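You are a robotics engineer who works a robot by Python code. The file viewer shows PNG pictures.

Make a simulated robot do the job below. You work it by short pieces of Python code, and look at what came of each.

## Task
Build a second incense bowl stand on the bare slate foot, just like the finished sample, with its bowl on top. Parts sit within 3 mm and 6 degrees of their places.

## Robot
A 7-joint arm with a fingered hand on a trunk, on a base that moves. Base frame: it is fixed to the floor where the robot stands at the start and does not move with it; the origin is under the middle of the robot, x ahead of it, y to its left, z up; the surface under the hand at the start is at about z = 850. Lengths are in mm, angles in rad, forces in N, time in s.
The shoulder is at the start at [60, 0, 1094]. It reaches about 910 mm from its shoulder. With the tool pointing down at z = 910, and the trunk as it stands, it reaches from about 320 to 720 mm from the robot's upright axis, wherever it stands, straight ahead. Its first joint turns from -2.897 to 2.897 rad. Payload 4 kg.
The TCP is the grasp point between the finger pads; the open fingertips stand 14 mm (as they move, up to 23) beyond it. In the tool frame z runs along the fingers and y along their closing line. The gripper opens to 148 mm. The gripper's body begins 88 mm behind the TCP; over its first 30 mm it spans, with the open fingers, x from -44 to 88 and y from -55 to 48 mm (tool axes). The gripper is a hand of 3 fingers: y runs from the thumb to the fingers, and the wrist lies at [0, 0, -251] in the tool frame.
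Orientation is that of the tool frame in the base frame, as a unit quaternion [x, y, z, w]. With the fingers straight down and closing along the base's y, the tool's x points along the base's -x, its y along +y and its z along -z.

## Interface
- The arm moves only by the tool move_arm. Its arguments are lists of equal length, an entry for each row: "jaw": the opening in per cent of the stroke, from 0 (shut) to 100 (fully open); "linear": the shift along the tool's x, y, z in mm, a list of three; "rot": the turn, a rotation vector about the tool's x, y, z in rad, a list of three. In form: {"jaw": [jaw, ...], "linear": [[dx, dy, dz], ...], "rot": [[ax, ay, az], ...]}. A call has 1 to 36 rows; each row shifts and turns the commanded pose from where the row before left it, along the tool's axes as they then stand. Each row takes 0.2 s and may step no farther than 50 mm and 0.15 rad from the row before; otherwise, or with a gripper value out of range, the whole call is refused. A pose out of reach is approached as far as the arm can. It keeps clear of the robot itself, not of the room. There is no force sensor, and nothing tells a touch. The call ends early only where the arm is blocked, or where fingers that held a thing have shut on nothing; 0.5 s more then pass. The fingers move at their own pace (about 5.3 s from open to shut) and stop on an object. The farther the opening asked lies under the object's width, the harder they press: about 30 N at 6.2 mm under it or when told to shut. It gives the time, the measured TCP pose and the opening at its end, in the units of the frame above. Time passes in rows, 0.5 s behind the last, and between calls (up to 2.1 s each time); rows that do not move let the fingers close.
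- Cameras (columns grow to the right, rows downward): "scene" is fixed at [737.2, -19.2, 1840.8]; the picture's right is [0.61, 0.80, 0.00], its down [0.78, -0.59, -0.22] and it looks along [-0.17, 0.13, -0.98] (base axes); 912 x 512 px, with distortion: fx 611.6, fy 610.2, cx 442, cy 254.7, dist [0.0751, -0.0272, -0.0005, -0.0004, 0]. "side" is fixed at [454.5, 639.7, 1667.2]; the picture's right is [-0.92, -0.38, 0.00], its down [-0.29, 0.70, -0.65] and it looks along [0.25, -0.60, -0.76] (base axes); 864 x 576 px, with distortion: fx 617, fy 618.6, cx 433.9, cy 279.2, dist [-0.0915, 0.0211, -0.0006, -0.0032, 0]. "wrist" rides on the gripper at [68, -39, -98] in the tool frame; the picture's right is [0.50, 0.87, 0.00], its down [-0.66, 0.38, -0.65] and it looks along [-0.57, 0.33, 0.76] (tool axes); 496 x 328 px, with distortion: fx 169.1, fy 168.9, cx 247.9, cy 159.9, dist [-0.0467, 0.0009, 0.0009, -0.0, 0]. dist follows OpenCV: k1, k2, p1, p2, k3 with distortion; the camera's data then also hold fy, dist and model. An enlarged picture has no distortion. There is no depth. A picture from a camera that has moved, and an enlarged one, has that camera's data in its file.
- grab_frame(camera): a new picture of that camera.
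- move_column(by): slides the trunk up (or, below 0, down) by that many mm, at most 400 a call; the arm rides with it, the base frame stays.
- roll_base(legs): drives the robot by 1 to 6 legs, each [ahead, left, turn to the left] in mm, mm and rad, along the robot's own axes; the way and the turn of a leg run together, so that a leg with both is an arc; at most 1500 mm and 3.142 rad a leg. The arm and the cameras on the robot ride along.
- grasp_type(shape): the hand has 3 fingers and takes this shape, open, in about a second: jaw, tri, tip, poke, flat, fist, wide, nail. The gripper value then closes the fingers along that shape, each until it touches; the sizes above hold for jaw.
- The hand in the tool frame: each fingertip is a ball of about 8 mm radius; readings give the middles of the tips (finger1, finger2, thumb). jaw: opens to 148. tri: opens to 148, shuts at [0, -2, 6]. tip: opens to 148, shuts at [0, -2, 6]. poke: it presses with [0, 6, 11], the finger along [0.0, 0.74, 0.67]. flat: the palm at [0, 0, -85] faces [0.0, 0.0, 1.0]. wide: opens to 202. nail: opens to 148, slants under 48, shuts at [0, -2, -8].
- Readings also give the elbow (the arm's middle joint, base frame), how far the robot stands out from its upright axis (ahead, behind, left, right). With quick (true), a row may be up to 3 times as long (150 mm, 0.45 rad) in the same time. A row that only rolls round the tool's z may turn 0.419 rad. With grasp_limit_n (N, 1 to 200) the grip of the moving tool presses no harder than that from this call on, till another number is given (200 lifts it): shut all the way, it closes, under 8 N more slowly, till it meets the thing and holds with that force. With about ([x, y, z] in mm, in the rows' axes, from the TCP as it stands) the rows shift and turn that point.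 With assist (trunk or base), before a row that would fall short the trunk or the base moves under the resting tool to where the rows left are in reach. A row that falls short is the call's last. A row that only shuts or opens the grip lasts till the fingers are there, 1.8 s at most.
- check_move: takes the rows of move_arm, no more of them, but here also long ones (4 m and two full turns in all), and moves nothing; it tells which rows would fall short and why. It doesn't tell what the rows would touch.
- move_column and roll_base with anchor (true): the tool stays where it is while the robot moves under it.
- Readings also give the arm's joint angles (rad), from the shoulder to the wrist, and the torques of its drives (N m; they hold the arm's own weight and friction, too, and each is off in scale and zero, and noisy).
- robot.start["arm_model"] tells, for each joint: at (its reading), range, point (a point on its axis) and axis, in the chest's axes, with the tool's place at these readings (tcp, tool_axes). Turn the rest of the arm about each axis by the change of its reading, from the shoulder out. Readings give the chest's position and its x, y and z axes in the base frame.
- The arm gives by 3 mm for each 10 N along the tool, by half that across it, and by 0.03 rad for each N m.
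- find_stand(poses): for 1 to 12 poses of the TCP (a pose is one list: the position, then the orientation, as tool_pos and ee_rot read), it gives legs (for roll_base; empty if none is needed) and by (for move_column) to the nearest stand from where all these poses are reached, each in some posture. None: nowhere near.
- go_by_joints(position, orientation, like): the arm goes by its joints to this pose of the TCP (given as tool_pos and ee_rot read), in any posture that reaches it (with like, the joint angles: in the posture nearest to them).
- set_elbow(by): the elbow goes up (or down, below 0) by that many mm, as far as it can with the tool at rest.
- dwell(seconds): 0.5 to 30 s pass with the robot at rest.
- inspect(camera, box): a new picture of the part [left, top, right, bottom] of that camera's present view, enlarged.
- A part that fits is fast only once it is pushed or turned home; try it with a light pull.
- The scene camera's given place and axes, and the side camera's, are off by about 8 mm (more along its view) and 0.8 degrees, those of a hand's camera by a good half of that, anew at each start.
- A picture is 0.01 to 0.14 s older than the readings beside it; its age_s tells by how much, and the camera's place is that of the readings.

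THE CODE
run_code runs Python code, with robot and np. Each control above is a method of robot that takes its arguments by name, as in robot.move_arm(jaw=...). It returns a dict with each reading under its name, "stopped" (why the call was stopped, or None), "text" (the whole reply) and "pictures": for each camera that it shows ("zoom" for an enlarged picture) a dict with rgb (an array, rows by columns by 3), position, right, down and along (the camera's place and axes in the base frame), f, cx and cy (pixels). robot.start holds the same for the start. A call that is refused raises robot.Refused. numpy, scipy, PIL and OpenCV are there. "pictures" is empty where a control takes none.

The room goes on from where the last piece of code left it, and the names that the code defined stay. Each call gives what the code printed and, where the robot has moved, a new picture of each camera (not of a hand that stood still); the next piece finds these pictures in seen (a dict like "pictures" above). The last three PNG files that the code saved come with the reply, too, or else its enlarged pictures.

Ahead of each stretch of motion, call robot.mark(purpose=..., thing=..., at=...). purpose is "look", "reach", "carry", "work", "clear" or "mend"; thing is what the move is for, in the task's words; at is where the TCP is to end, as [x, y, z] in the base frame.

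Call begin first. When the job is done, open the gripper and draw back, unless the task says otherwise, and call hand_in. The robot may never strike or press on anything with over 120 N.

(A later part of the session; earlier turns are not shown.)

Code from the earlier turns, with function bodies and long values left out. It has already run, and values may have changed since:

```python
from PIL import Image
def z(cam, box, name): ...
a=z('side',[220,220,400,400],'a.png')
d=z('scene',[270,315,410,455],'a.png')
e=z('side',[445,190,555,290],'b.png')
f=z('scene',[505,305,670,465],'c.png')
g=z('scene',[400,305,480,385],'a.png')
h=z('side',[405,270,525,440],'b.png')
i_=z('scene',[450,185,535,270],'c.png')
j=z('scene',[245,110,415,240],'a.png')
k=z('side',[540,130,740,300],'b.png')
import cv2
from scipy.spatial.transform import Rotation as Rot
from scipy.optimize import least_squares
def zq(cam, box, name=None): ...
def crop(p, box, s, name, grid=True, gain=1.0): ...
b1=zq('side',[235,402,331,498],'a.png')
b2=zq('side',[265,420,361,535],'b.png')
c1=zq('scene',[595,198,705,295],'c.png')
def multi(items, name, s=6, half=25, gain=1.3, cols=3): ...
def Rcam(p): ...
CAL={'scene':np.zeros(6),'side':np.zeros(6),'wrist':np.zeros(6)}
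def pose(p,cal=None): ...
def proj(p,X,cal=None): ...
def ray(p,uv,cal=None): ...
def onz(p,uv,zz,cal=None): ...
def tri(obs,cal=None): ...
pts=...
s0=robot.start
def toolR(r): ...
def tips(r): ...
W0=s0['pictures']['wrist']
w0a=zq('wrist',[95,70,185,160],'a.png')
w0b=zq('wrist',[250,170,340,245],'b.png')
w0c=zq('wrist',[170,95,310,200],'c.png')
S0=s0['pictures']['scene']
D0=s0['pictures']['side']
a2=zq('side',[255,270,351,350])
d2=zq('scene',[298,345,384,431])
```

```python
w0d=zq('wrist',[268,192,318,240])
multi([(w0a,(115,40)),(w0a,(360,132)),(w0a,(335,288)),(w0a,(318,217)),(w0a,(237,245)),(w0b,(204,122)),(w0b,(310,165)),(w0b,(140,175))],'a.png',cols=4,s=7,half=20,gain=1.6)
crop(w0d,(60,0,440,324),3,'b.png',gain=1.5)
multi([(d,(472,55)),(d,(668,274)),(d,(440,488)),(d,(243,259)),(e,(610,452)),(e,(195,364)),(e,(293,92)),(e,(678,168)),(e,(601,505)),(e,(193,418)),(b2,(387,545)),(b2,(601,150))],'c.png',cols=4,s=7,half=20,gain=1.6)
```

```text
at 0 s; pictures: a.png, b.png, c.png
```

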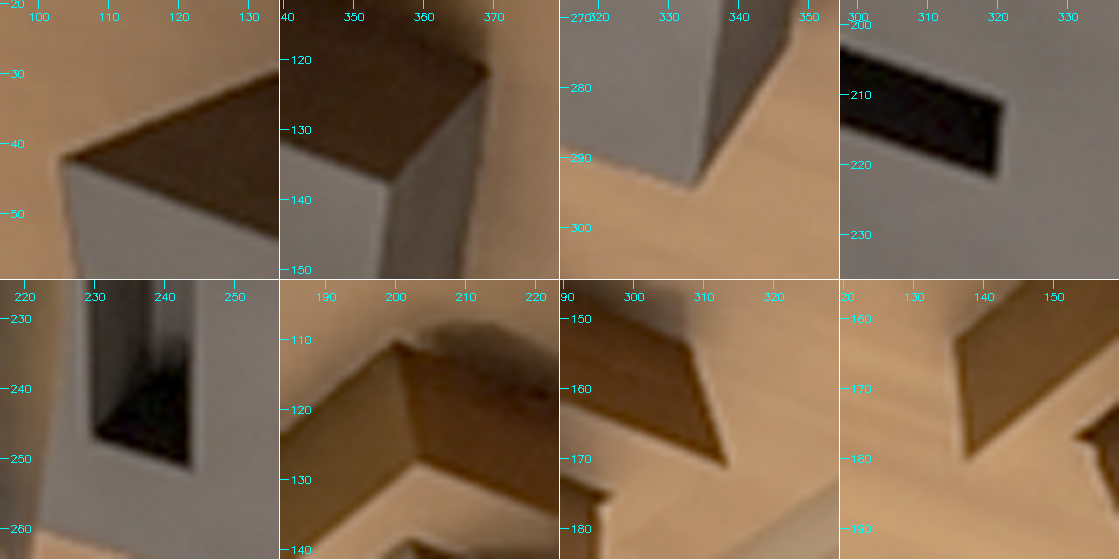

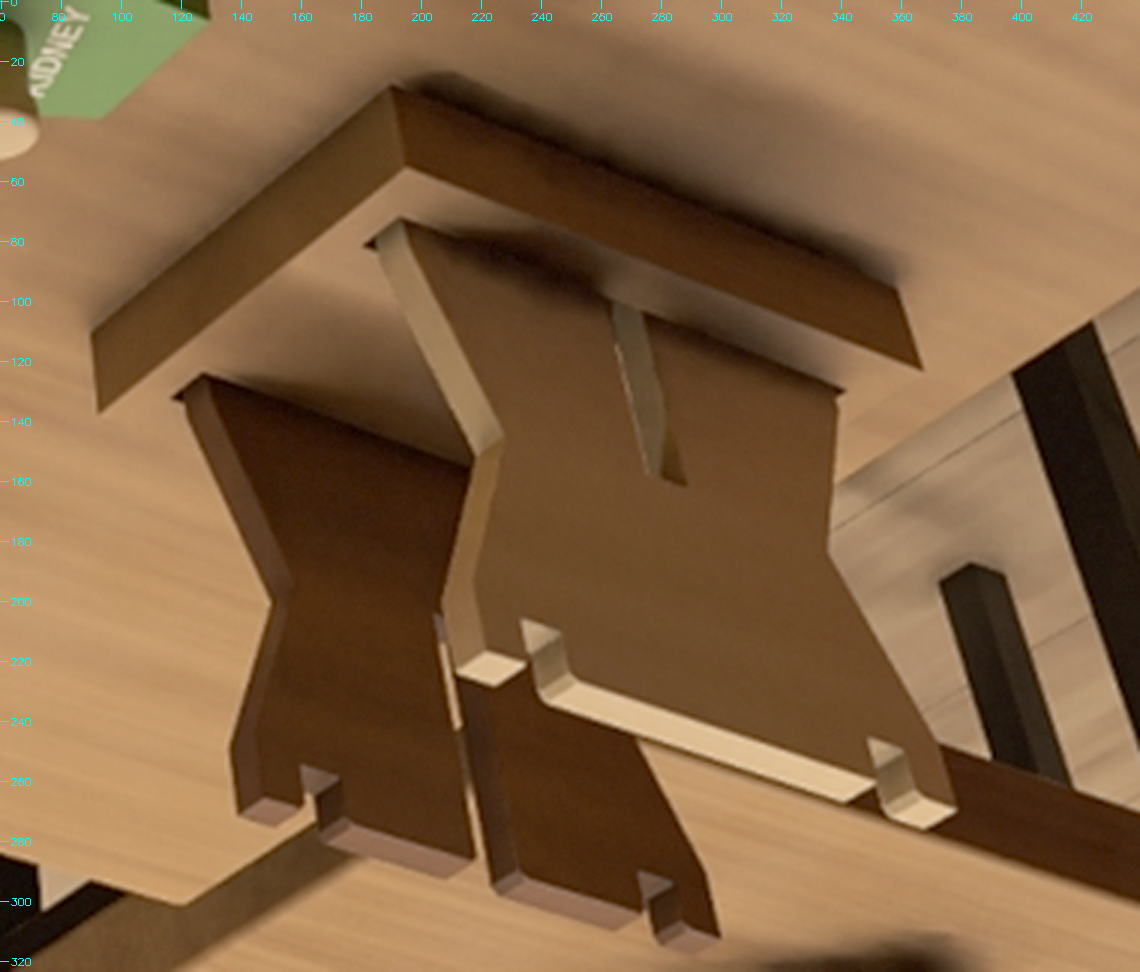

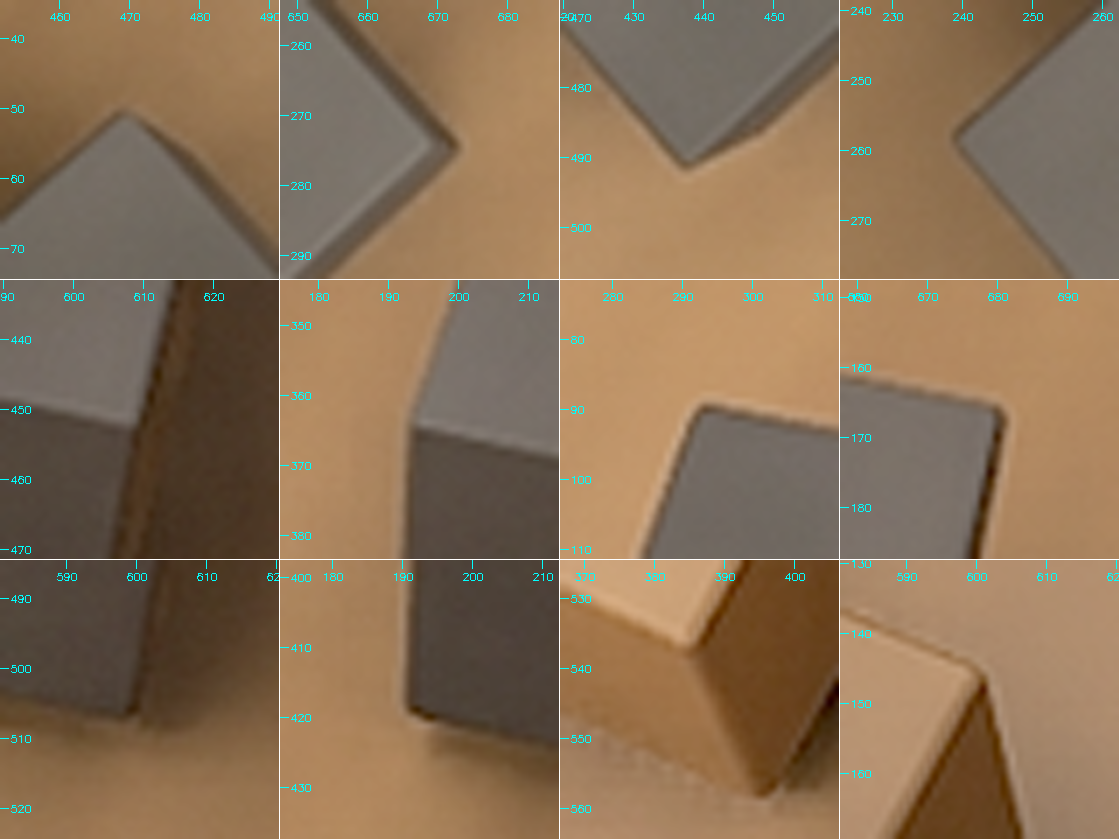

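```python
w0e=zq('wrist',[50,75,170,185]); w0f=zq('wrist',[320,75,440,185])
crop(w0e,(80,0,420,324),3,'b.png',gain=1.8); crop(w0f,(80,0,420,324),3,'c.png',gain=1.8)
multi([(j,(651,363)),(j,(604,320)),(j,(248,412)),(j,(256,361)),(k,(191,369)),(k,(237,305)),(k,(534,463)),(k,(534,384))],'a.png',cols=4,s=7,half=20,gain=1.6)
```

```text
at 0 s; pictures: b.png, c.png, a.png
```

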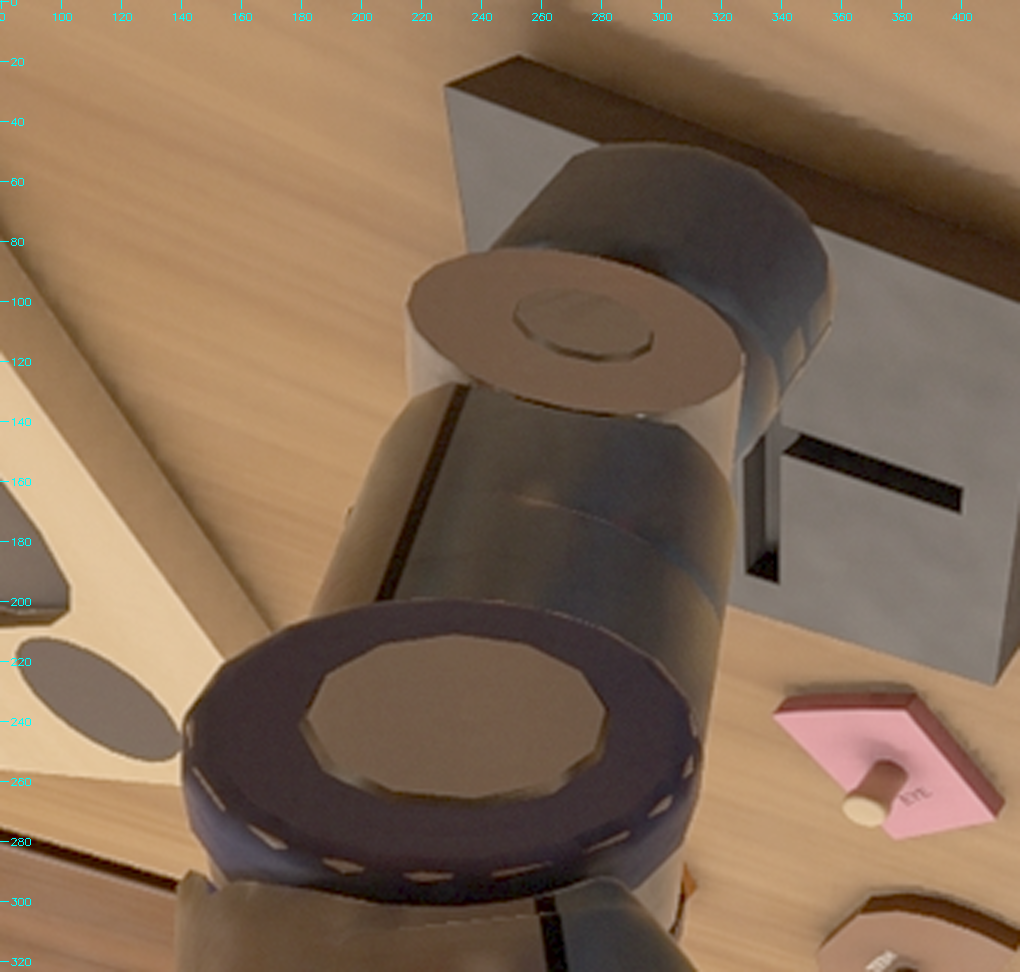

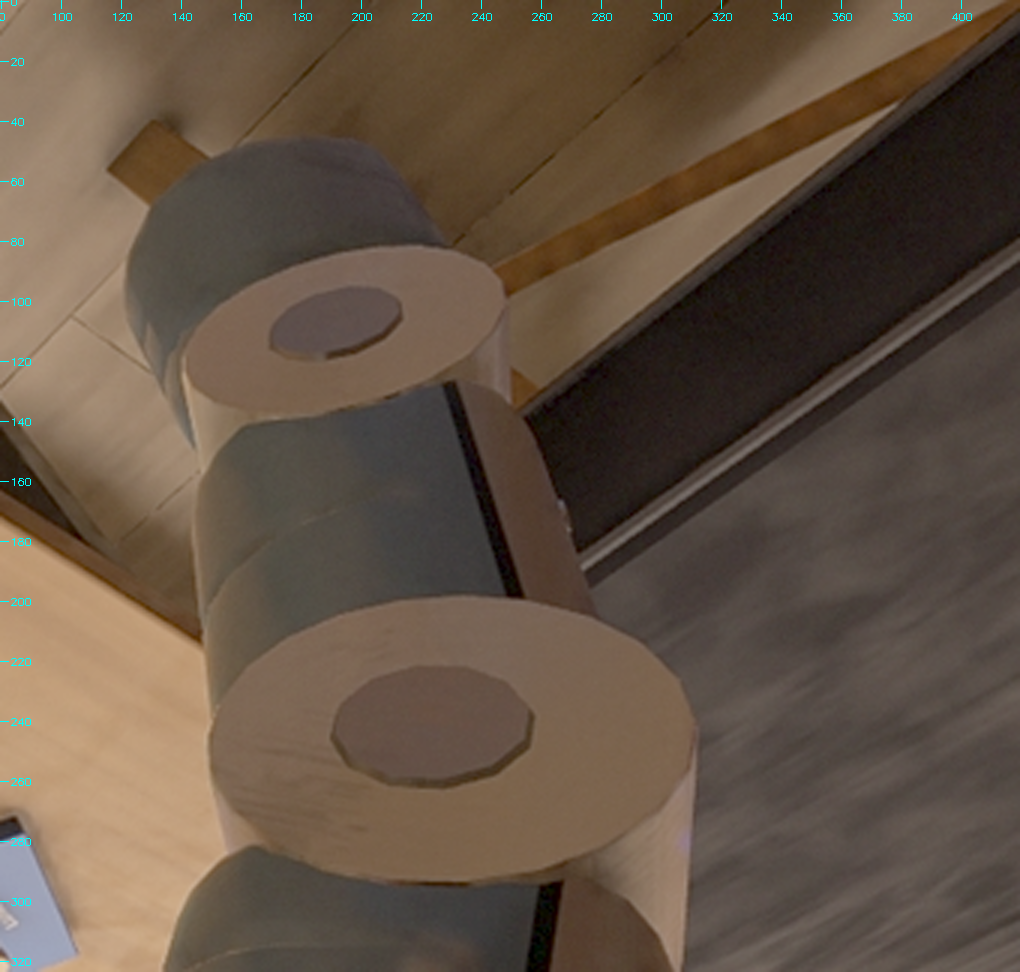

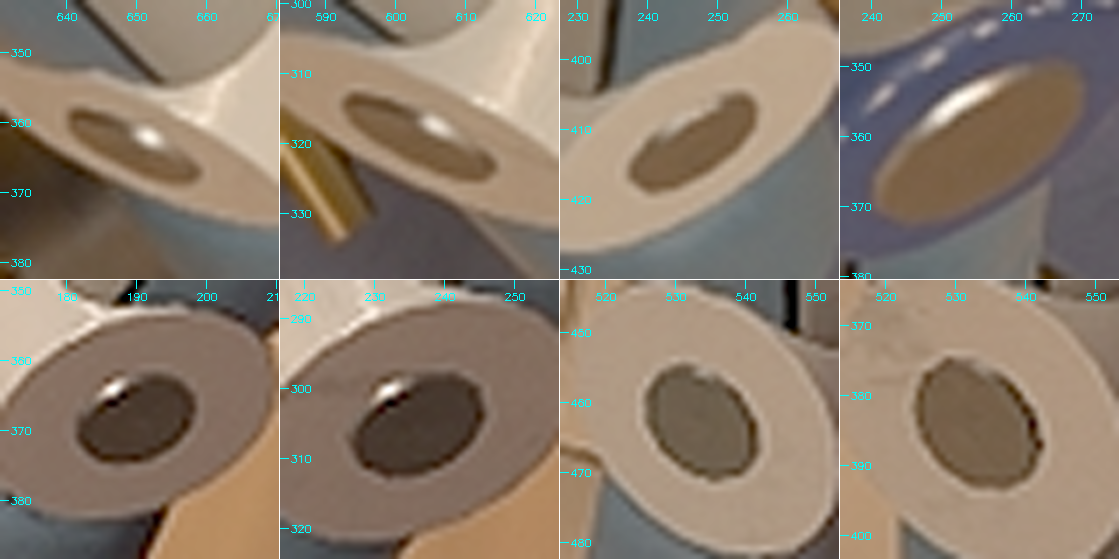

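```python
PAR={}
def par(n,v,sig=None): 
    v=np.atleast_1d(np.array(v,float)); PAR[n]=dict(v=v.copy(),v0=v.copy(),sig=np.broadcast_to(np.array(1e3 if sig is None else sig,float),v.shape).copy())
par('scene',np.zeros(6),[5,5,9,.009,.009,.009]);par('side',np.zeros(6),[5,5,9,.009,.009,.009]);par('wrist',np.zeros(6),[3,3,5,.005,.005,.005])
par('zt',845); par('foot',[639,-139,0.1,873]); par('fd',[64,49.8,4.55,12])
par('rack',[759,391,-0.015,860]); par('rd',[45,60])
par('L',[730,391,931,-0.02]);par('D',[787,390,931,-0.02]); par('pd',[50,3.75])
par('dip',[0,-18,10],[10,10,5]);par('pip',[-8,-45,11],[10,10,5])
def Rz(t): return np.array([[np.cos(t),-np.sin(t),0],[np.sin(t),np.cos(t),0],[0,0,1]])
def footp(P,x,y,z=0): return np.array([P['foot'][0],P['foot'][1],P['foot'][3]])+Rz(P['foot'][2])@np.array([x,y,z])
def fc(sx,sy,bot=False): return lambda P: footp(P,sx*P['fd'][0],sy*P['fd'][0],(P['zt'][0]-P['foot'][3]) if bot else 0)
def gx(sx,sy,bot=False): return lambda P: footp(P,sx*P['fd'][1],sy*P['fd'][2],-P['fd'][3]*bot)
def gy(sx,sy,bot=False): return lambda P: footp(P,sx*P['fd'][2],sy*P['fd'][1],-P['fd'][3]*bot)
def gi(sx,sy,bot=False): return lambda P: footp(P,sx*P['fd'][2],sy*P['fd'][2],-P['fd'][3]*bot)
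def rc(sx,sy,bot=False): return lambda P: np.array([P['rack'][0],P['rack'][1],P['zt'][0] if bot else P['rack'][3]])+Rz(P['rack'][2])@np.array([sx*P['rd'][0],sy*P['rd'][1],0])
def pc(n,sx,sy): return lambda P: P[n][:3]+Rz(P[n][3])@np.array([sx*P['pd'][1],sy*P['pd'][0],0])
def pin(r,fi,which,side):
    T=np.array(r['tool_pos']);R=toolR(r);t=np.array(r['fingertips'][fi]); ang=np.radians([30,150,270][fi])
    u=np.array([np.cos(ang),np.sin(ang),0]);w=np.array([-u[1],u[0],0]); t=u*(t@u)+[0,0,t[2]]
    return lambda P: T+R@(t+u*P[which][0]+np.array([0,0,P[which][1]])+side*w*P[which][2])
OBS=[]
def ob(p,uv,fn,s=0.7,tag=''): OBS.append((p,np.array(uv,float),fn,s,tag))
for uv,fn in [((469.3,50),fc(-1,1)),((669.5,274.3),fc(1,1)),((437.5,492),fc(1,-1)),((238.3,258),fc(-1,-1)),((673.5,274.5),fc(1,1,1))]: ob(d,uv,fn)
for uv,fn in [((609,452.6),fc(-1,1)),((193.3,364.2),fc(1,1)),((292.5,89),fc(1,-1)),((681.3,165.8),fc(-1,-1)),((600,507.3),fc(-1,1,1)),((190.5,419.8),fc(1,1,1)),
 ((604.3,284.3),gx(-1,-1)),((599.5,304.5),gx(-1,1)),((423.7,377.3),gy(-1,1)),((393.7,371.3),gy(1,1)),((283.7,239.7),gx(1,1)),((290,220.7),gx(1,-1)),((461.3,152.7),gy(1,-1)),((489.3,158),gy(-1,-1)),((431.5,249.3),gi(1,-1)),((461.3,255.3),gi(-1,-1)),((425,269),gi(1,1)),((430.3,275.5),gi(1,-1,1))]: ob(e,uv,fn)
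for uv,fn in [((308.3,120.5),gx(-1,-1)),((334.5,96.5),gx(-1,1)),((581.3,106.3),gy(-1,1)),((604.3,132.3),gy(1,1)),((589,388),gx(1,1)),((562.3,412.5),gx(1,-1)),((310.3,403.3),gy(1,-1)),((287.5,376.3),gy(-1,-1)),((318.3,122.5),gx(-1,-1,1)),((298,375.5),gy(-1,-1,1))]: ob(d2,uv,fn)
for uv,fn in [((103,42),fc(-1,-1)),((355.3,137.7),fc(-1,1)),((333.8,294.5),fc(1,1)),((369.6,121.6),fc(-1,1,1)),((321,211.3),gy(-1,1)),((320,222.3),gy(1,1)),((229.6,246.8),gx(1,-1)),((244,251.7),gx(1,1))]: ob(w0a,uv,fn,0.5)
def W(x,y): return ((x+.5)/3-.5+60,(y+.5)/3-.5)
for uv,fn in [(W(406,167),rc(-1,-1)),(W(923,371),rc(-1,1)),(W(99,414),rc(1,-1)),(W(391,84),rc(-1,-1,1)),(W(898,290),rc(-1,1,1)),(W(90,333),rc(1,-1,1)),
 (W(487,650),pc('L',-1,-1)),(W(456,673),pc('L',1,-1)),(W(957,810),pc('L',-1,1)),(W(924,829),pc('L',1,1)),(W(265,796),pc('D',-1,-1)),(W(237,814),pc('D',1,-1)),(W(721,937),pc('D',-1,1)),(W(694,953),pc('D',1,1))]: ob(w0d,uv,fn,0.6)
for uv,fn in [((201,265),rc(-1,-1)),((490,49.5),rc(-1,1)),((677,270),rc(1,1))]: ob(c1,uv,fn,1.5)
for uv,fn in [((322.6,215.3),pc('L',-1,-1)),((339.3,236.6),pc('L',1,-1)),((584.3,22),pc('L',-1,1)),((601,42),pc('L',1,1)),((448.7,369),pc('D',-1,-1)),((465.5,389.5),pc('D',1,-1)),((710.3,172),pc('D',-1,1)),((727.5,191.5),pc('D',1,1))]: ob(c1,uv,fn)
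for uv,fn in [((700.3,142.3),pc('L',-1,-1)),((670.6,130),pc('L',1,-1)),((461.3,548.7),pc('L',-1,1)),((429.3,535),pc('L',1,1)),((483,53.5),pc('D',-1,-1)),((455,42),pc('D',1,-1)),((231.5,445.6),pc('D',-1,1)),((202,432.3),pc('D',1,1))]: ob(b1,uv,fn)
for uv,fn in [((601.3,145.5),rc(-1,-1)),((385.5,537.7),rc(-1,1)),((395.5,559.3),rc(-1,1,1)),((101.5,405.5),rc(1,1))]: ob(b2,uv,fn,1)
for p,uv,fi,wh,sd,s in [(j,(649.7,363.6),1,'dip',1,1.5),(j,(603.5,319),1,'pip',1,1.5),(j,(246.6,412),2,'dip',-1,1.5),(j,(255.3,361),2,'pip',-1,3),
 (k,(190,368.4),1,'dip',-1,1.5),(k,(236.2,305.3),1,'pip',-1,1.5),(k,(533.8,462.8),0,'dip',1,1.5),(k,(533.2,384),0,'pip',1,1.5),
 (w0e,(274,107),2,'dip',1,3),(w0e,(231,237),2,'pip',1,8),(w0f,(191.3,106.5),0,'dip',-1,3),(w0f,(223.7,240),0,'pip',-1,4)]: ob(p,uv,pin(s0,fi,wh,sd),s,'pin')
EXTRA=[]
def solve(verbose=True,thr=2):
    global P,COV,IDX
    names=list(PAR); IDX={};n=0
    for q in names: IDX[q]=slice(n,n+len(PAR[q]['v']));n+=len(PAR[q]['v'])
    x0=np.concatenate([PAR[q]['v'] for q in names]);xp=np.concatenate([PAR[q]['v0'] for q in names]);sg=np.concatenate([PAR[q]['sig'] for q in names])
    un=lambda x:{q:x[IDX[q]] for q in names}
    def res(x):
        P=un(x); r=[(proj(p,fn(P),P)-uv)/s for p,uv,fn,s,t in OBS]+[np.atleast_1d(f_(P)) for f_ in EXTRA]
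        return np.concatenate(r+[(x-xp)/sg])
    o=least_squares(res,x0,x_scale='jac',loss='soft_l1',f_scale=2.5); P=un(o.x); COV=np.linalg.inv(o.jac.T@o.jac); sd=np.sqrt(np.diag(COV))
    for q in names:
        PAR[q]['v']=P[q].copy()
        if verbose: print(q,np.array2string(P[q],precision=4),'+-',np.array2string(sd[IDX[q]],precision=3))
    CAL.update(P)
    for i,(p,uv,fn,s,t) in enumerate(OBS):
        r=proj(p,fn(P),P)-uv
        if np.linalg.norm(r)/s>thr: print('res',i,p['cam'],uv,r,t)
    print('cost',o.cost,len(OBS))
solve()
```

```text
scene [ 0.8882 -3.45   -9.5472  0.0053 -0.002  -0.0058] +- [1.91  2.178 5.975 0.002 0.002 0.002]
side [ 3.9693 -3.2965  1.7145 -0.0019  0.0053  0.0044] +- [2.434 2.517 6.035 0.001 0.002 0.002]
wrist [ 5.4468 -3.75    1.6049  0.0001 -0.0045 -0.0018] +- [0.39  2.177 2.323 0.001 0.002 0.002]
zt [852.7564] +- [4.652]
foot [ 631.1884 -137.2228    0.103   878.0841] +- [1.811 1.513 0.003 4.504]
fd [64.2713 50.2642  4.5354 11.9157] +- [0.539 0.42  0.058 0.338]
rack [748.9216 391.0402  -0.0168 869.4492] +- [2.817 3.155 0.003 4.549]
rd [44.1505 59.2842] +- [0.391 0.504]
L [721.2054 391.4219 947.1153  -0.0169] +- [2.563 3.124 4.084 0.003]
D [776.7601 390.4715 946.8504  -0.0158] +- [3.003 3.155 4.09  0.003]
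pd [49.3273  3.7117] +- [0.414 0.053]
dip [ -4.7228 -20.4065   8.4683] +- [0.673 3.319 0.472]
pip [-16.4077 -51.9395   9.0378] +- [0.596 3.23  0.536]
cost 33.47811353530846 90
at 0 s; pictures: none, as the robot has not moved
```

```python
def onplate(p,uv,n,sx=-1):
    C,dd=ray(p,uv);R=Rz(P[n][3]);C=R.T@(C-P[n][:3]);dd=R.T@dd
    return (C+dd*(sx*P['pd'][1]-C[0])/dd[0])[1:]
print('dark')
for uv in [(483,53.5),(492,82),(485,191),(540,204),(463,87),(468,103),(449,134),(445,121),(440,119),(376,219),(376,226),(411,315),(391,347),(352,264),(348,262),(279,367),(278,376),(284,391),(264,423),(256,412),(251,410),(231.5,445.6),(243,468),(310,467)]: print(uv,onplate(b1,uv,'D'))
print('light')
for uv in [W(487,650),W(474,582),W(504,436),W(408,224),W(521,617),W(561,632),W(645,470),W(688,487),W(828,552),W(838,400),W(938,741),W(866,736),W(903,751)]: print(np.round(uv),onplate(w0d,uv,'L'))
for uv in [(362,484),(361,478),(367,383),(318,388),(447,250),(431,280),(451,336),(468,305)]: print(uv,onplate(b2,uv,'L'))
# ring and bowl rough
print('ring',tri([(g,(453,256)),(h,(376,91.5)),(w0c,(126.5,197))]))
print('bowl',tri([(i_,(458.5,259.5)),(h,(436,423)),(w0c,(369,225))]))
for uv in [(0,485),(578,90),(300,279)]: print(onz(S0,uv,851))
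q=[0,1,0,0]
def quat(yaw): return list(Rot.from_matrix(Rz(yaw)@np.diag([-1,1,-1.])).as_quat())
for yaw in (np.pi/2,-np.pi/2):
    print(robot.find_stand(poses=[[777,390,935]+quat(yaw),[777,390,1060]+quat(yaw),[631,-137,945]+quat(yaw),[631,-137,1060]+quat(0),[665,40,865]+quat(0),[585,215,890]+quat(0)])['text'])
```

```text
dark
(483, 53.5) [-49.24   0.18]
(492, 82) [-48.9  -12.47]
(485, 191) [-35.99 -42.43]
(540, 204) [-50.09 -75.29]
(463, 87) [-40.61  -0.5 ]
(468, 103) [-40.35  -7.5 ]
(449, 134) [-32.27  -7.86]
(445, 121) [-32.54  -2.22]
(440, 119) [-31.45   0.63]
(376, 219) [-5.59  0.56]
(376, 226) [-4.87 -1.44]
(411, 315) [ -3.88 -44.06]
(391, 347) [  4.4  -44.03]
(352, 264) [ 4.63 -1.59]
(348, 262) [5.33 0.74]
(279, 367) [31.35  1.44]
(278, 376) [32.52 -0.62]
(284, 391) [32.89 -7.4 ]
(264, 423) [40.45 -7.58]
(256, 412) [40.86 -1.08]
(251, 410) [41.64  1.6 ]
(231.5, 445.6) [49.32  0.18]
(243, 468) [ 49.54 -10.93]
(310, 467) [ 35.82 -41.07]
light
[222. 216.] [-49.34  -0.27]
[218. 194.] [-49.31 -11.5 ]
[228. 145.] [-36.15 -41.03]
[196.  74.] [-48.55 -77.56]
[233. 205.] [-40.66  -8.12]
[247. 210.] [-32.6   -7.87]
[275. 156.] [ -4.74 -44.54]
[289. 162.] [  4.74 -44.29]
[336. 184.] [ 35.58 -41.44]
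[339. 133.] [ 49.9  -75.32]
[372. 247.] [ 49.71 -11.61]
[348. 245.] [32.18 -7.89]
[361. 250.] [40.24 -7.45]
(362, 484) [ 49.97 -77.43]
(361, 478) [ 49.46 -74.28]
(367, 383) [ 35.88 -40.98]
(318, 388) [ 49.63 -11.25]
(447, 250) [ -4.08 -43.53]
(431, 280) [  4.53 -44.36]
(451, 336) [  4.73 -81.75]
(468, 305) [ -4.64 -81.45]
ring (array([671.47,  25.52, 868.93]), [np.float64(0.16688853026943504), np.float64(0.2128270384672508), np.float64(0.14251277428884773)])
bowl (array([574.93, 205.81, 897.51]), [np.float64(0.45274633774932443), np.float64(0.5547668098477418), np.float64(0.8306551665818754)])
[ 438.67 -620.59  851.  ]
[458.2  492.79 851.  ]
[444.56 -92.8  851.  ]
legs: [[225.0, 225.0, 0.0]]
by: 0.0
legs: [[225.0, 225.0, 0.0]]
by: 0.0
at 0 s; pictures: scene, wrist, side
```

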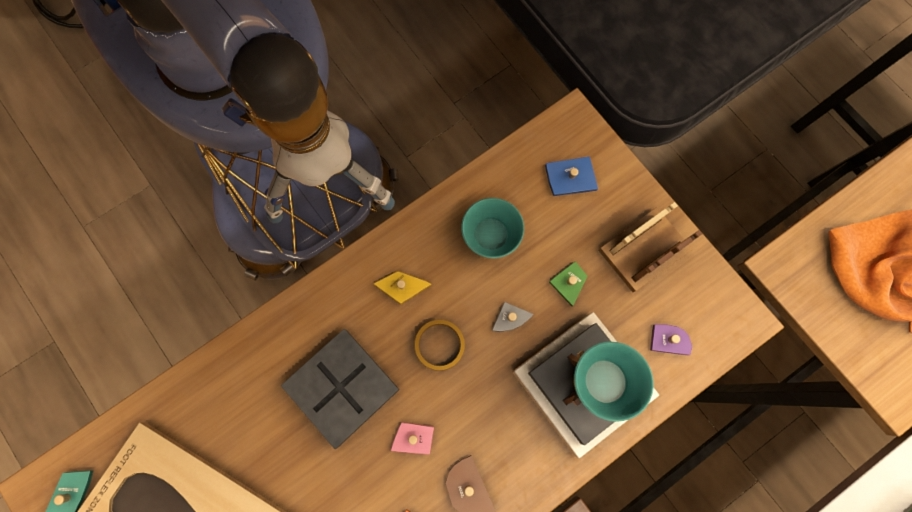

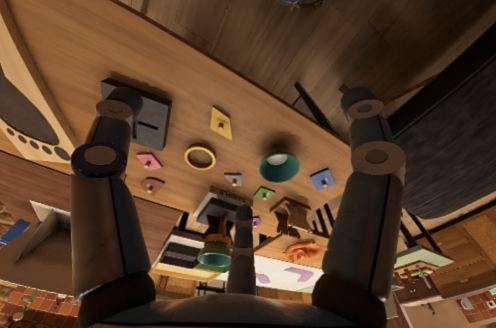

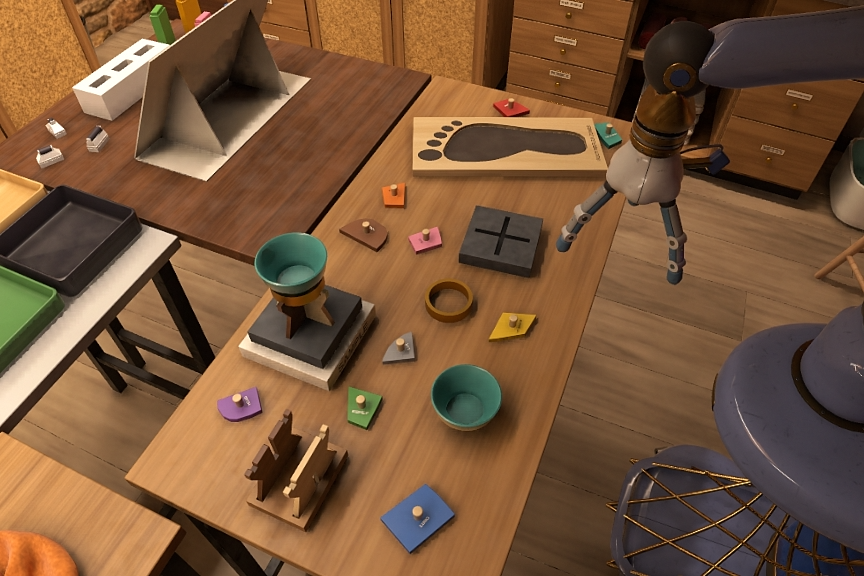

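```python
for zz in (700,800,850,900):
    print(zz,'disc',[onz(S0,uv,zz)[:2].round() for uv in [(328,60),(205,147),(130,85),(85,15),(312,0)]],[onz(D0,uv,zz)[:2].round() for uv in [(714,390),(740,335),(780,480),(860,525)]])
for zz in (400,600,750,850):
    print(zz,'cart',[onz(S0,uv,zz)[:2].round() for uv in [(520,0),(605,105),(660,125)]],[onz(W0,uv,zz)[:2].round() for uv in [(405,130),(490,50),(440,215)]])
print('base',[onz(S0,uv,100)[:2].round() for uv in [(397,175),(270,280),(350,240)]],[onz(D0,uv,100)[:2].round() for uv in [(612,510),(660,450)]])
print('sample bowl',tri([(f,(541,245)),(a,(374,125))]))
AM=s0['arm_model']
def fk(q):
    Tm=np.eye(4)
    pts_=[]
    for qi,q0,pt,ax in zip(q,AM['at'],AM['point'],AM['axis']):
        ax=np.array(ax)/np.linalg.norm(ax);R=Rot.from_rotvec(ax*(qi-q0)).as_matrix();M=np.eye(4);M[:3,:3]=R;M[:3,3]=pt-R@np.array(pt);Tm=Tm@M
        pts_.append((Tm@np.r_[pt,1])[:3])
    return (Tm@np.r_[AM['tcp'],1])[:3],Tm[:3,:3]@np.array(AM['tool_axes']).T,pts_
for q4 in (0.035,0.2,0.35,0.5,0.7,0.9,1.1):
    q=list(AM['at']);q[3]=q4;_,_,pp=fk(q);print(q4,np.linalg.norm(pp[5]-pp[1]))
```

```text
700 disc [array([ 54., 201.]), array([  66., -103.]), array([-134., -150.]), array([-321., -141.]), array([-78., 253.])] [array([187., -82.]), array([ 150., -230.]), array([60., 55.]), array([-73.,  88.])]
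800 disc [array([113., 182.]), array([125., -96.]), array([ -58., -139.]), array([-229., -130.]), array([ -8., 230.])] [array([214.,  -8.]), array([ 181., -140.]), array([100., 115.]), array([-18., 145.])]
850 disc [array([143., 173.]), array([154., -92.]), array([ -20., -133.]), array([-183., -125.]), array([ 28., 218.])] [array([228.,  29.]), array([197., -96.]), array([121., 145.]), array([  9., 173.])]
900 disc [array([173., 163.]), array([183., -88.]), array([  17., -127.]), array([-137., -119.]), array([ 63., 206.])] [array([242.,  66.]), array([212., -51.]), array([141., 175.]), array([ 36., 201.])]
400 cart [array([ 40., 765.]), array([406., 751.]), array([532., 825.])] [array([327., 994.]), array([-131.,  943.]), array([ 647., 2292.])]
600 cart [array([136., 657.]), array([452., 645.]), array([560., 709.])] [array([335., 745.]), array([ -9., 707.]), array([ 575., 1720.])]
750 cart [array([208., 576.]), array([486., 565.]), array([582., 621.])] [array([341., 558.]), array([ 82., 529.]), array([ 522., 1292.])]
850 cart [array([256., 522.]), array([509., 513.]), array([596., 563.])] [array([345., 434.]), array([143., 411.]), array([ 486., 1006.])]
base [array([135., 264.]), array([ 176., -220.]), array([216.,  33.])] [array([235., -61.]), array([ 145., -275.])]
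sample bowl (array([ 855.23,  171.03, 1034.23]), [np.float64(0.40909038686419386), np.float64(0.40909038686425025)])
0.035 661.1771676388869
0.2 663.9949903118874
0.35 662.6385930695435
0.5 657.5580624257046
0.7 645.0433565820217
0.9 626.0864117508597
1.1 600.8769055677376
at 0 s; pictures: none, as the robot has not moved
```

```python
robot.mark(purpose='reach',thing='dark plate (slot up) in the rack',at=[781,390,938])
r1=robot.roll_base(legs=[[170,170,0]])
print(r1['text'])
```

```text
clock: 2.2
tool_pos: [600.7, 195.2, 1109.8]
ee_rot: [0.002, 1.0, 0.0, 0.0]
gripper_width: 147.7
shape: jaw
fingertips: [[72.0, 40.9, 5.7], [-71.1, 41.8, 5.8], [-0.4, -82.1, 5.3]]
joint angles: [-0.075, 0.052, 0.002, 1.838, 0.0, 1.251, -1.494]
joint torques: [0.27, -12.58, 0.15, -5.53, -0.04, -0.04, 0.05]
elbow: [280.6, 174.7, 1431.4]
trunk travel left (down, up): [-529.0, 61.0]
robot x, y, heading: [168.4, 169.3, -0.01]
stands out: [514.0, 326.0, 311.0, 299.0]
chest position: [167.7, 168.1, 1092.9]
chest axes: [[1.0, -0.0041, 0.0], [0.0041, 1.0, 0.0], [0.0, 0.0, 1.0]]
at 2 s; pictures: scene, wrist, side
```

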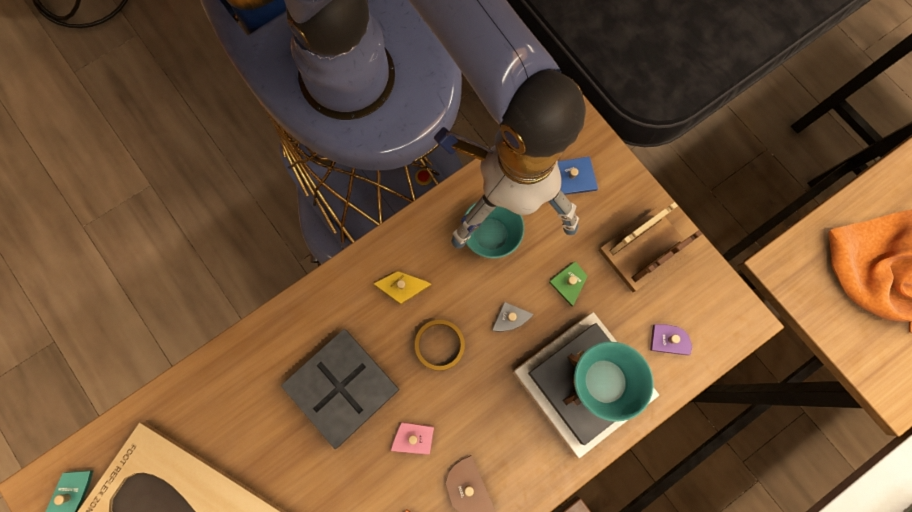

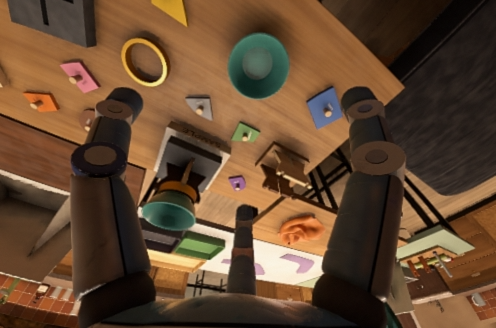

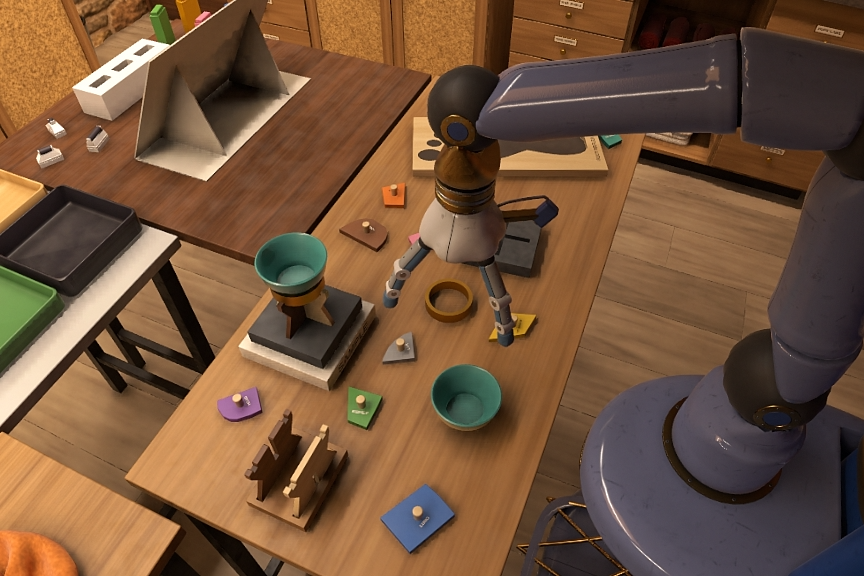

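```python
def full(cam):
    r=robot.grab_frame(camera=cam); p=r['pictures'][cam]; p['cam']=cam; return p
def zat(cam,X,half,name=None):
    p=full(cam) if cam=='wrist' else {'scene':S0,'side':D0}[cam]
    u,v=proj(p,np.array(X,float)); H,Wd=p['rgb'].shape[:2]
    box=[int(max(0,u-half)),int(max(0,v-half)),int(min(Wd,u+half)),int(min(H,v+half))]
    return zq(cam,box,name)
def show(items,name,s=7,half=20,gain=1.6,cols=4):
    "items: (pic, fn or 3D point); tiles centred on the predicted place"
    it=[(p,proj(p,fn(P) if callable(fn) else np.array(fn,float))) for p,fn in items]
    for n,(p,uv) in enumerate(it): print(n,p['cam'],uv.round(1))
    multi(it,name,s=s,half=half,gain=gain,cols=cols)
w1a=zq('wrist',[2,0,102,60]); w1b=zq('wrist',[250,138,318,202]); w1c=zq('wrist',[115,30,178,93]); w1d=zq('wrist',[222,26,298,106]); w1e=zq('wrist',[135,115,240,238],'c.png')
j1=zq('scene',[445,180,590,260]); k1=zq('side',[375,250,525,355])
itemsA=[(j1,pin(r1,1,'dip',1)),(j1,pin(r1,1,'pip',1)),(j1,pin(r1,2,'dip',-1)),(j1,pin(r1,2,'pip',-1)),(k1,pin(r1,1,'dip',-1)),(k1,pin(r1,1,'pip',-1)),(k1,pin(r1,0,'dip',1)),(k1,pin(r1,0,'pip',1))]
show(itemsA,'a.png')
itemsB=[(w1a,fc(1,1)),(w1a,fc(1,1,1)),(w1a,gx(1,1)),(w1a,gy(1,1)),(w1b,rc(-1,-1)),(w1b,rc(-1,1)),(w1b,rc(1,-1)),(w1b,rc(-1,-1,1)),(w1b,pc('L',-1,-1)),(w1b,pc('L',1,1)),(w1b,pc('D',-1,-1)),(w1b,pc('D',1,1))]
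show(itemsB,'b.png')
```

```text
0 scene [786.4 318.8]
1 scene [760.9 253.2]
2 scene [145.3 390.9]
3 scene [203.9 315.3]
4 side [106.5 242.3]
5 side [156.7 139. ]
6 side [685.1 430.3]
7 side [655.4 296.4]
0 wrist [430.3 265.2]
1 wrist [468.3 260.1]
2 wrist [264.7 163.4]
3 wrist [359.4  87.7]
4 wrist [196.2  34.2]
5 wrist [377.1 127.8]
6 wrist [ 99.  148.1]
7 wrist [192.5  14.6]
8 wrist [217.6 171.2]
9 wrist [375.8 257.4]
10 wrist [144.2 243.7]
11 wrist [297.2 317.3]
at 2 s; pictures: c.png, a.png, b.png
```

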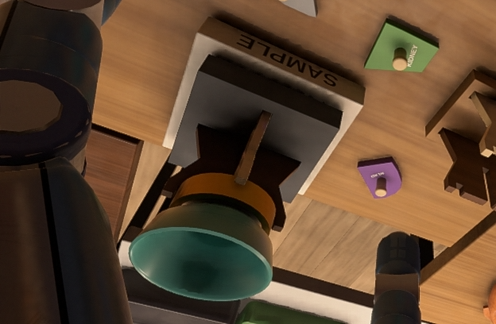

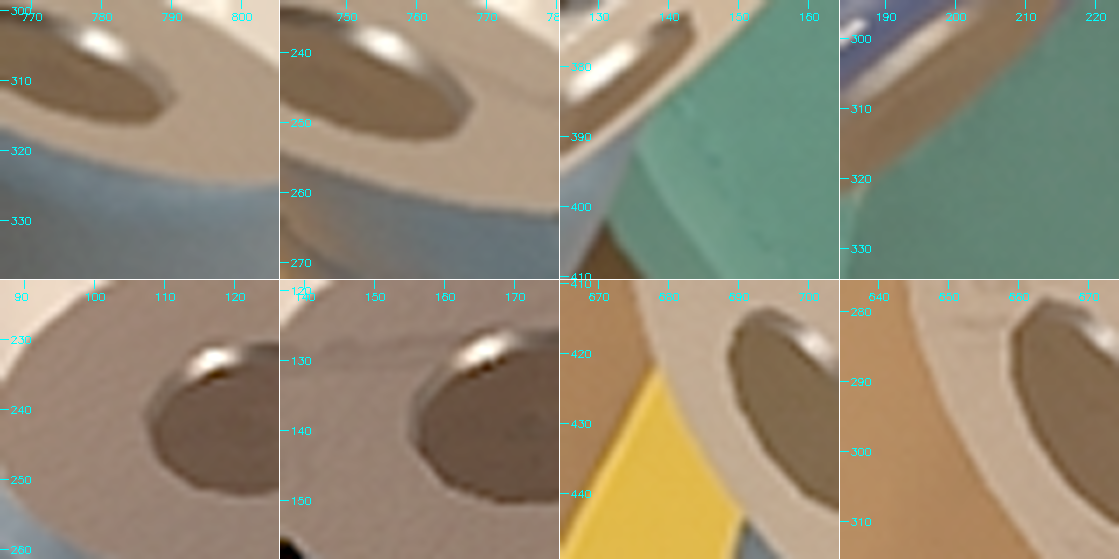

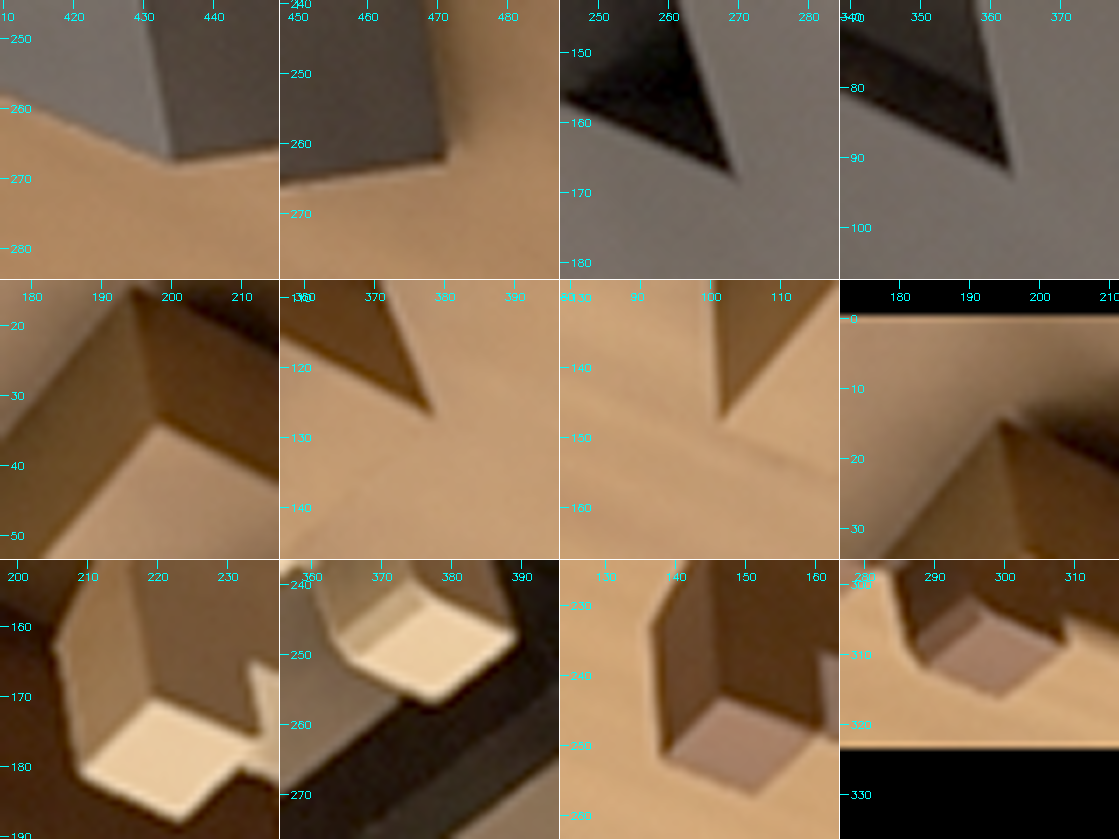

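```python
multi([(j1,(776,309)),(j1,(750,243)),(j1,(128,382)),(j1,(192,305)),(k1,(123,242)),(k1,(174,138)),(k1,(701,429)),(k1,(673,295))],'a.png',s=6,half=25,cols=4,gain=1.6)
```

```text
at 2 s; pictures: a.png
```

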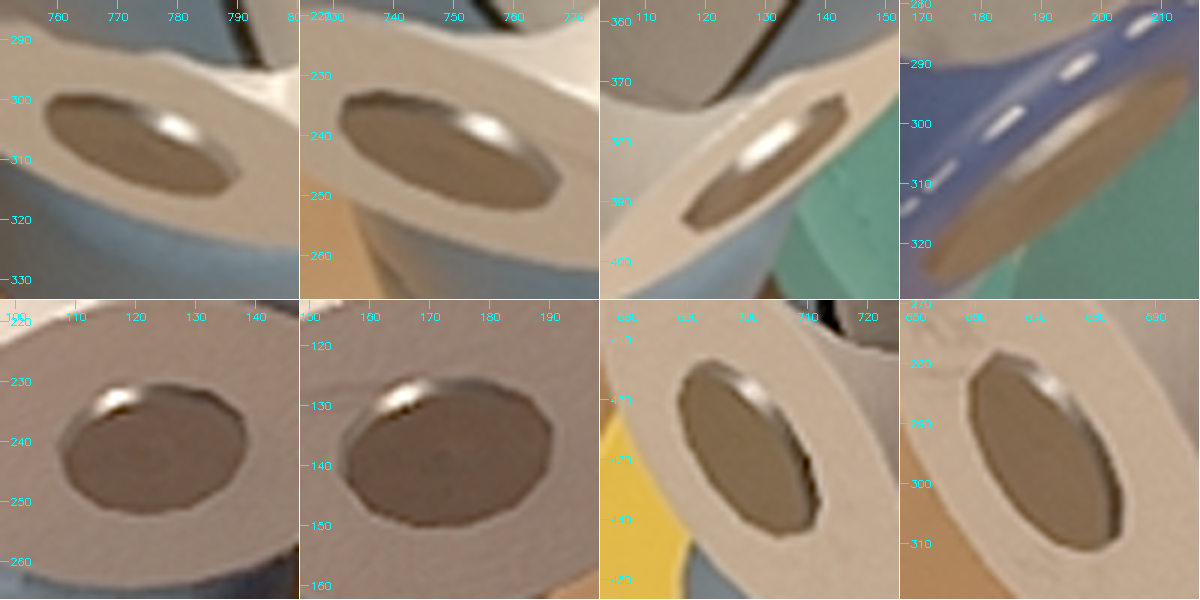

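```python
POSES={}
def addpose(n,r,sig=(.5,.5,.5,.002,.002,.002)):
    POSES[n]=r; r['pid']=n; par(n,np.zeros(6),sig); CAL[n]=np.zeros(6); P[n]=np.zeros(6)
def tpose(r,P):
    x=P[r['pid']] if 'pid' in r else np.zeros(6)
    return np.array(r['tool_pos'])+x[:3], Rot.from_rotvec(x[3:]).as_matrix()@toolR(r)
def pose(p,cal=None):
    cal=CAL if cal is None else cal
    if '_R' not in p: p['_R']=Rcam(p)
    x=cal[p['cam']]; R=p['_R']
    C=np.array(p['position'],float)+R@x[:3]; R=R@Rot.from_rotvec(x[3:6]).as_matrix()
    if 'pid' in p:
        y=cal[p['pid']];T=np.array(POSES[p['pid']]['tool_pos']);Q=Rot.from_rotvec(y[3:]).as_matrix()
        C=T+y[:3]+Q@(C-T);R=Q@R
    return C,R
def pin(r,fi,which,side):
    t=np.array(r['fingertips'][fi]); ang=np.radians([30,150,270][fi])
    u=np.array([np.cos(ang),np.sin(ang),0]);w=np.array([-u[1],u[0],0])
    rad=np.mean([np.hypot(*q[:2]) for q in r['fingertips']]); t=u*rad+[0,0,np.mean([q[2] for q in r['fingertips']])]
    def fn(P):
        T,R=tpose(r,P); return T+R@(t+u*P[which][0]+np.array([0,0,P[which][1]])+side*w*P[which][2])
    return fn
addpose('p0',s0,(2,2,.5,.002,.002,.004)); addpose('p1',r1)
for p in (w0a,w0b,w0c,w0d,w0e,w0f): p['pid']='p0'
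for p in (w1a,w1b,w1c,w1d,w1e): p['pid']='p1'
OBS[:]=[o for o in OBS if o[4]!='pin']
for p,uv,fi,wh,sd,s in [(j,(649.7,363.6),1,'dip',1,1),(j,(603.5,319),1,'pip',1,1),(j,(246.6,412),2,'dip',-1,1),
 (k,(190,368.4),1,'dip',-1,1),(k,(236.2,305.3),1,'pip',-1,1),(k,(533.8,462.8),0,'dip',1,1),(k,(533.2,384),0,'pip',1,1),
 (w0e,(274,107),2,'dip',1,2),(w0f,(191.3,106.5),0,'dip',-1,2),(w0f,(223.7,240),0,'pip',-1,3)]: ob(p,uv,pin(s0,fi,wh,sd),s,'pin')
for p,uv,fi,wh,sd in [(j1,(773.7,308),1,'dip',1),(j1,(748.8,243),1,'pip',1),(j1,(130.3,384),2,'dip',-1),(k1,(123,241.6),1,'dip',-1),(k1,(173.2,138.3),1,'pip',-1),(k1,(700,428.4),0,'dip',1),(k1,(671.3,295),0,'pip',1)]: ob(p,uv,pin(r1,fi,wh,sd),1.5,'pin')
for (p,fn),uv in zip(itemsB,[(434.2,268),(471.6,262.6),(269.8,168.2),(363.3,92.7),(198,33.7),(378.7,127.3),(101.5,148),(194.6,14.3),(219.5,170),(377.5,257.3),(146.4,243),(299,316.3)]): ob(p,uv,fn,0.6)
solve()

CMD=dict(p=np.array(r1['tool_pos'],float),R=toolR(r1),jaw=100.)
def Rdown(yaw): return Rz(yaw)@np.diag([-1,1,-1.])
from scipy.interpolate import CubicSpline
def plan(way,R=None,jaw=None,n=None,v=28,rad=40,rspan=(0,1),w=0.11):
    "rows through the waypoints with rounded corners and soft start and end"
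    pts_=[CMD['p']]+[np.array(q,float) for q in way]; R=CMD['R'] if R is None else R; jaw=CMD['jaw'] if jaw is None else jaw
    dense=[pts_[0]]
    for i in range(1,len(pts_)-1):
        A,B,C=pts_[i-1:i+2]; la=np.linalg.norm(A-B);lc=np.linalg.norm(C-B)
        a_=B+(A-B)/la*min(rad,la*.5);c_=B+(C-B)/lc*min(rad,lc*.5)
        dense+= [(1-t)**2*a_+2*t*(1-t)*B+t*t*c_ for t in np.linspace(0,1,15)]
    dense=np.array(dense+[pts_[-1]]); S=np.r_[0,np.cumsum(np.linalg.norm(np.diff(dense,axis=0),axis=1)+1e-9)]
    rv=Rot.from_matrix(CMD['R'].T@R).as_rotvec()
    if n is None: n=int(min(36,max(3,np.ceil(S[-1]/v*1.3),np.ceil(np.linalg.norm(rv)/w*1.3/(rspan[1]-rspan[0])))))
    def ease(t,a=.25):
        t=np.clip(t,0,1); tt=np.linspace(0,1,401); vel=np.sin(np.pi/2*np.clip(np.minimum(tt,1-tt)/a,0,1))**2; cs=np.r_[0,np.cumsum((vel[1:]+vel[:-1])/2)]; return np.interp(t,tt,cs/cs[-1])
    t=np.arange(1,n+1)/n; ss=ease(t)*S[-1]; fr=ease((t-rspan[0])/(rspan[1]-rspan[0]))
    p=CMD['p'];Rk=CMD['R'];lin=[];rot=[]
    for s_,f_ in zip(ss,fr):
        q=np.array([np.interp(s_,S,dense[:,i]) for i in range(3)]);Rn=CMD['R']@Rot.from_rotvec(rv*f_).as_matrix()
        lin.append((Rk.T@(q-p)).tolist());rot.append(Rot.from_matrix(Rk.T@Rn).as_rotvec().tolist());p=q;Rk=Rn
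    return dict(jaw=[float(jaw)]*n,linear=lin,rot=rot),dict(p=p,R=Rk,jaw=jaw)
def go(way,R=None,jaw=None,extra={},**kw):
    global last
    rows,end=plan(way,R,jaw,**kw); r=robot.move_arm(**rows,**extra); CMD.update(end); last=r
    print('rows',len(rows['jaw']),'stopped',r['stopped']); 
    for q in ('tool_pos','gripper_width','fingertips','joint angles','joint torques','chest position'): print(' ',q,r[q])
    print('  err',np.array(r['tool_pos'])-CMD['p'],np.array2string(Rot.from_matrix(toolR(r)@CMD['R'].T).as_rotvec(),precision=4))
    if r['stopped']: print(r['text'])
    return r
yawD=-np.pi/2+P['D'][3]
tgt=P['D'][:3]+Rz(P['D'][3])@[4,0,0]
rows,_=plan([tgt+[0,0,110],tgt+[0,0,45]],Rdown(yawD),jaw=25,n=22,rspan=(0,.85),rad=60)
print(robot.check_move(**rows)['text'])
```

```text
scene [  1.3404  -2.1229 -12.1577   0.0052  -0.      -0.0048] +- [1.321 1.879 5.142 0.002 0.001 0.002]
side [ 0.7107 -3.9396 -1.4828 -0.0029  0.0057  0.0048] +- [1.328 2.251 4.727 0.001 0.002 0.002]
wrist [ 5.4535 -4.0581  1.864  -0.003  -0.0062 -0.    ] +- [0.326 2.158 2.351 0.002 0.002 0.002]
zt [851.499] +- [4.248]
foot [ 633.5131 -136.9638    0.102   876.9874] +- [0.985 2.262 0.002 4.135]
fd [64.4413 50.4312  4.5551 11.9944] +- [0.439 0.344 0.053 0.335]
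rack [752.3122 393.1524  -0.0171 868.227 ] +- [1.341 1.546 0.003 4.173]
rd [44.3736 59.5608] +- [0.32  0.413]
L [724.4219 393.4948 946.1967  -0.0182] +- [1.15  1.522 3.837 0.002]
D [780.2176 392.5166 945.9649  -0.017 ] +- [1.468 1.543 3.843 0.002]
pd [49.5611  3.7373] +- [0.337 0.049]
dip [ -4.6451 -19.6      7.9608] +- [0.541 3.273 0.275]
pip [-16.2306 -51.5853   8.7003] +- [0.481 3.22  0.366]
p0 [ 1.4889  0.4002 -0.2329 -0.0005  0.0025  0.0023] +- [1.215 1.215 0.393 0.001 0.002 0.002]
p1 [-0.0902 -0.0173  0.1656 -0.0004 -0.0047 -0.0007] +- [0.488 0.486 0.392 0.001 0.002 0.002]
res 103 wrist [219.5 170. ] [-0.21  1.39] 
cost 47.63484644591237 107
every row is in reach
fingertips at the last pose, as now bent (base frame): [[825.0, 462.0, 985.0], [822.0, 320.0, 985.0], [701.0, 393.0, 985.0]]
at 2 s; pictures: scene, wrist, side
```

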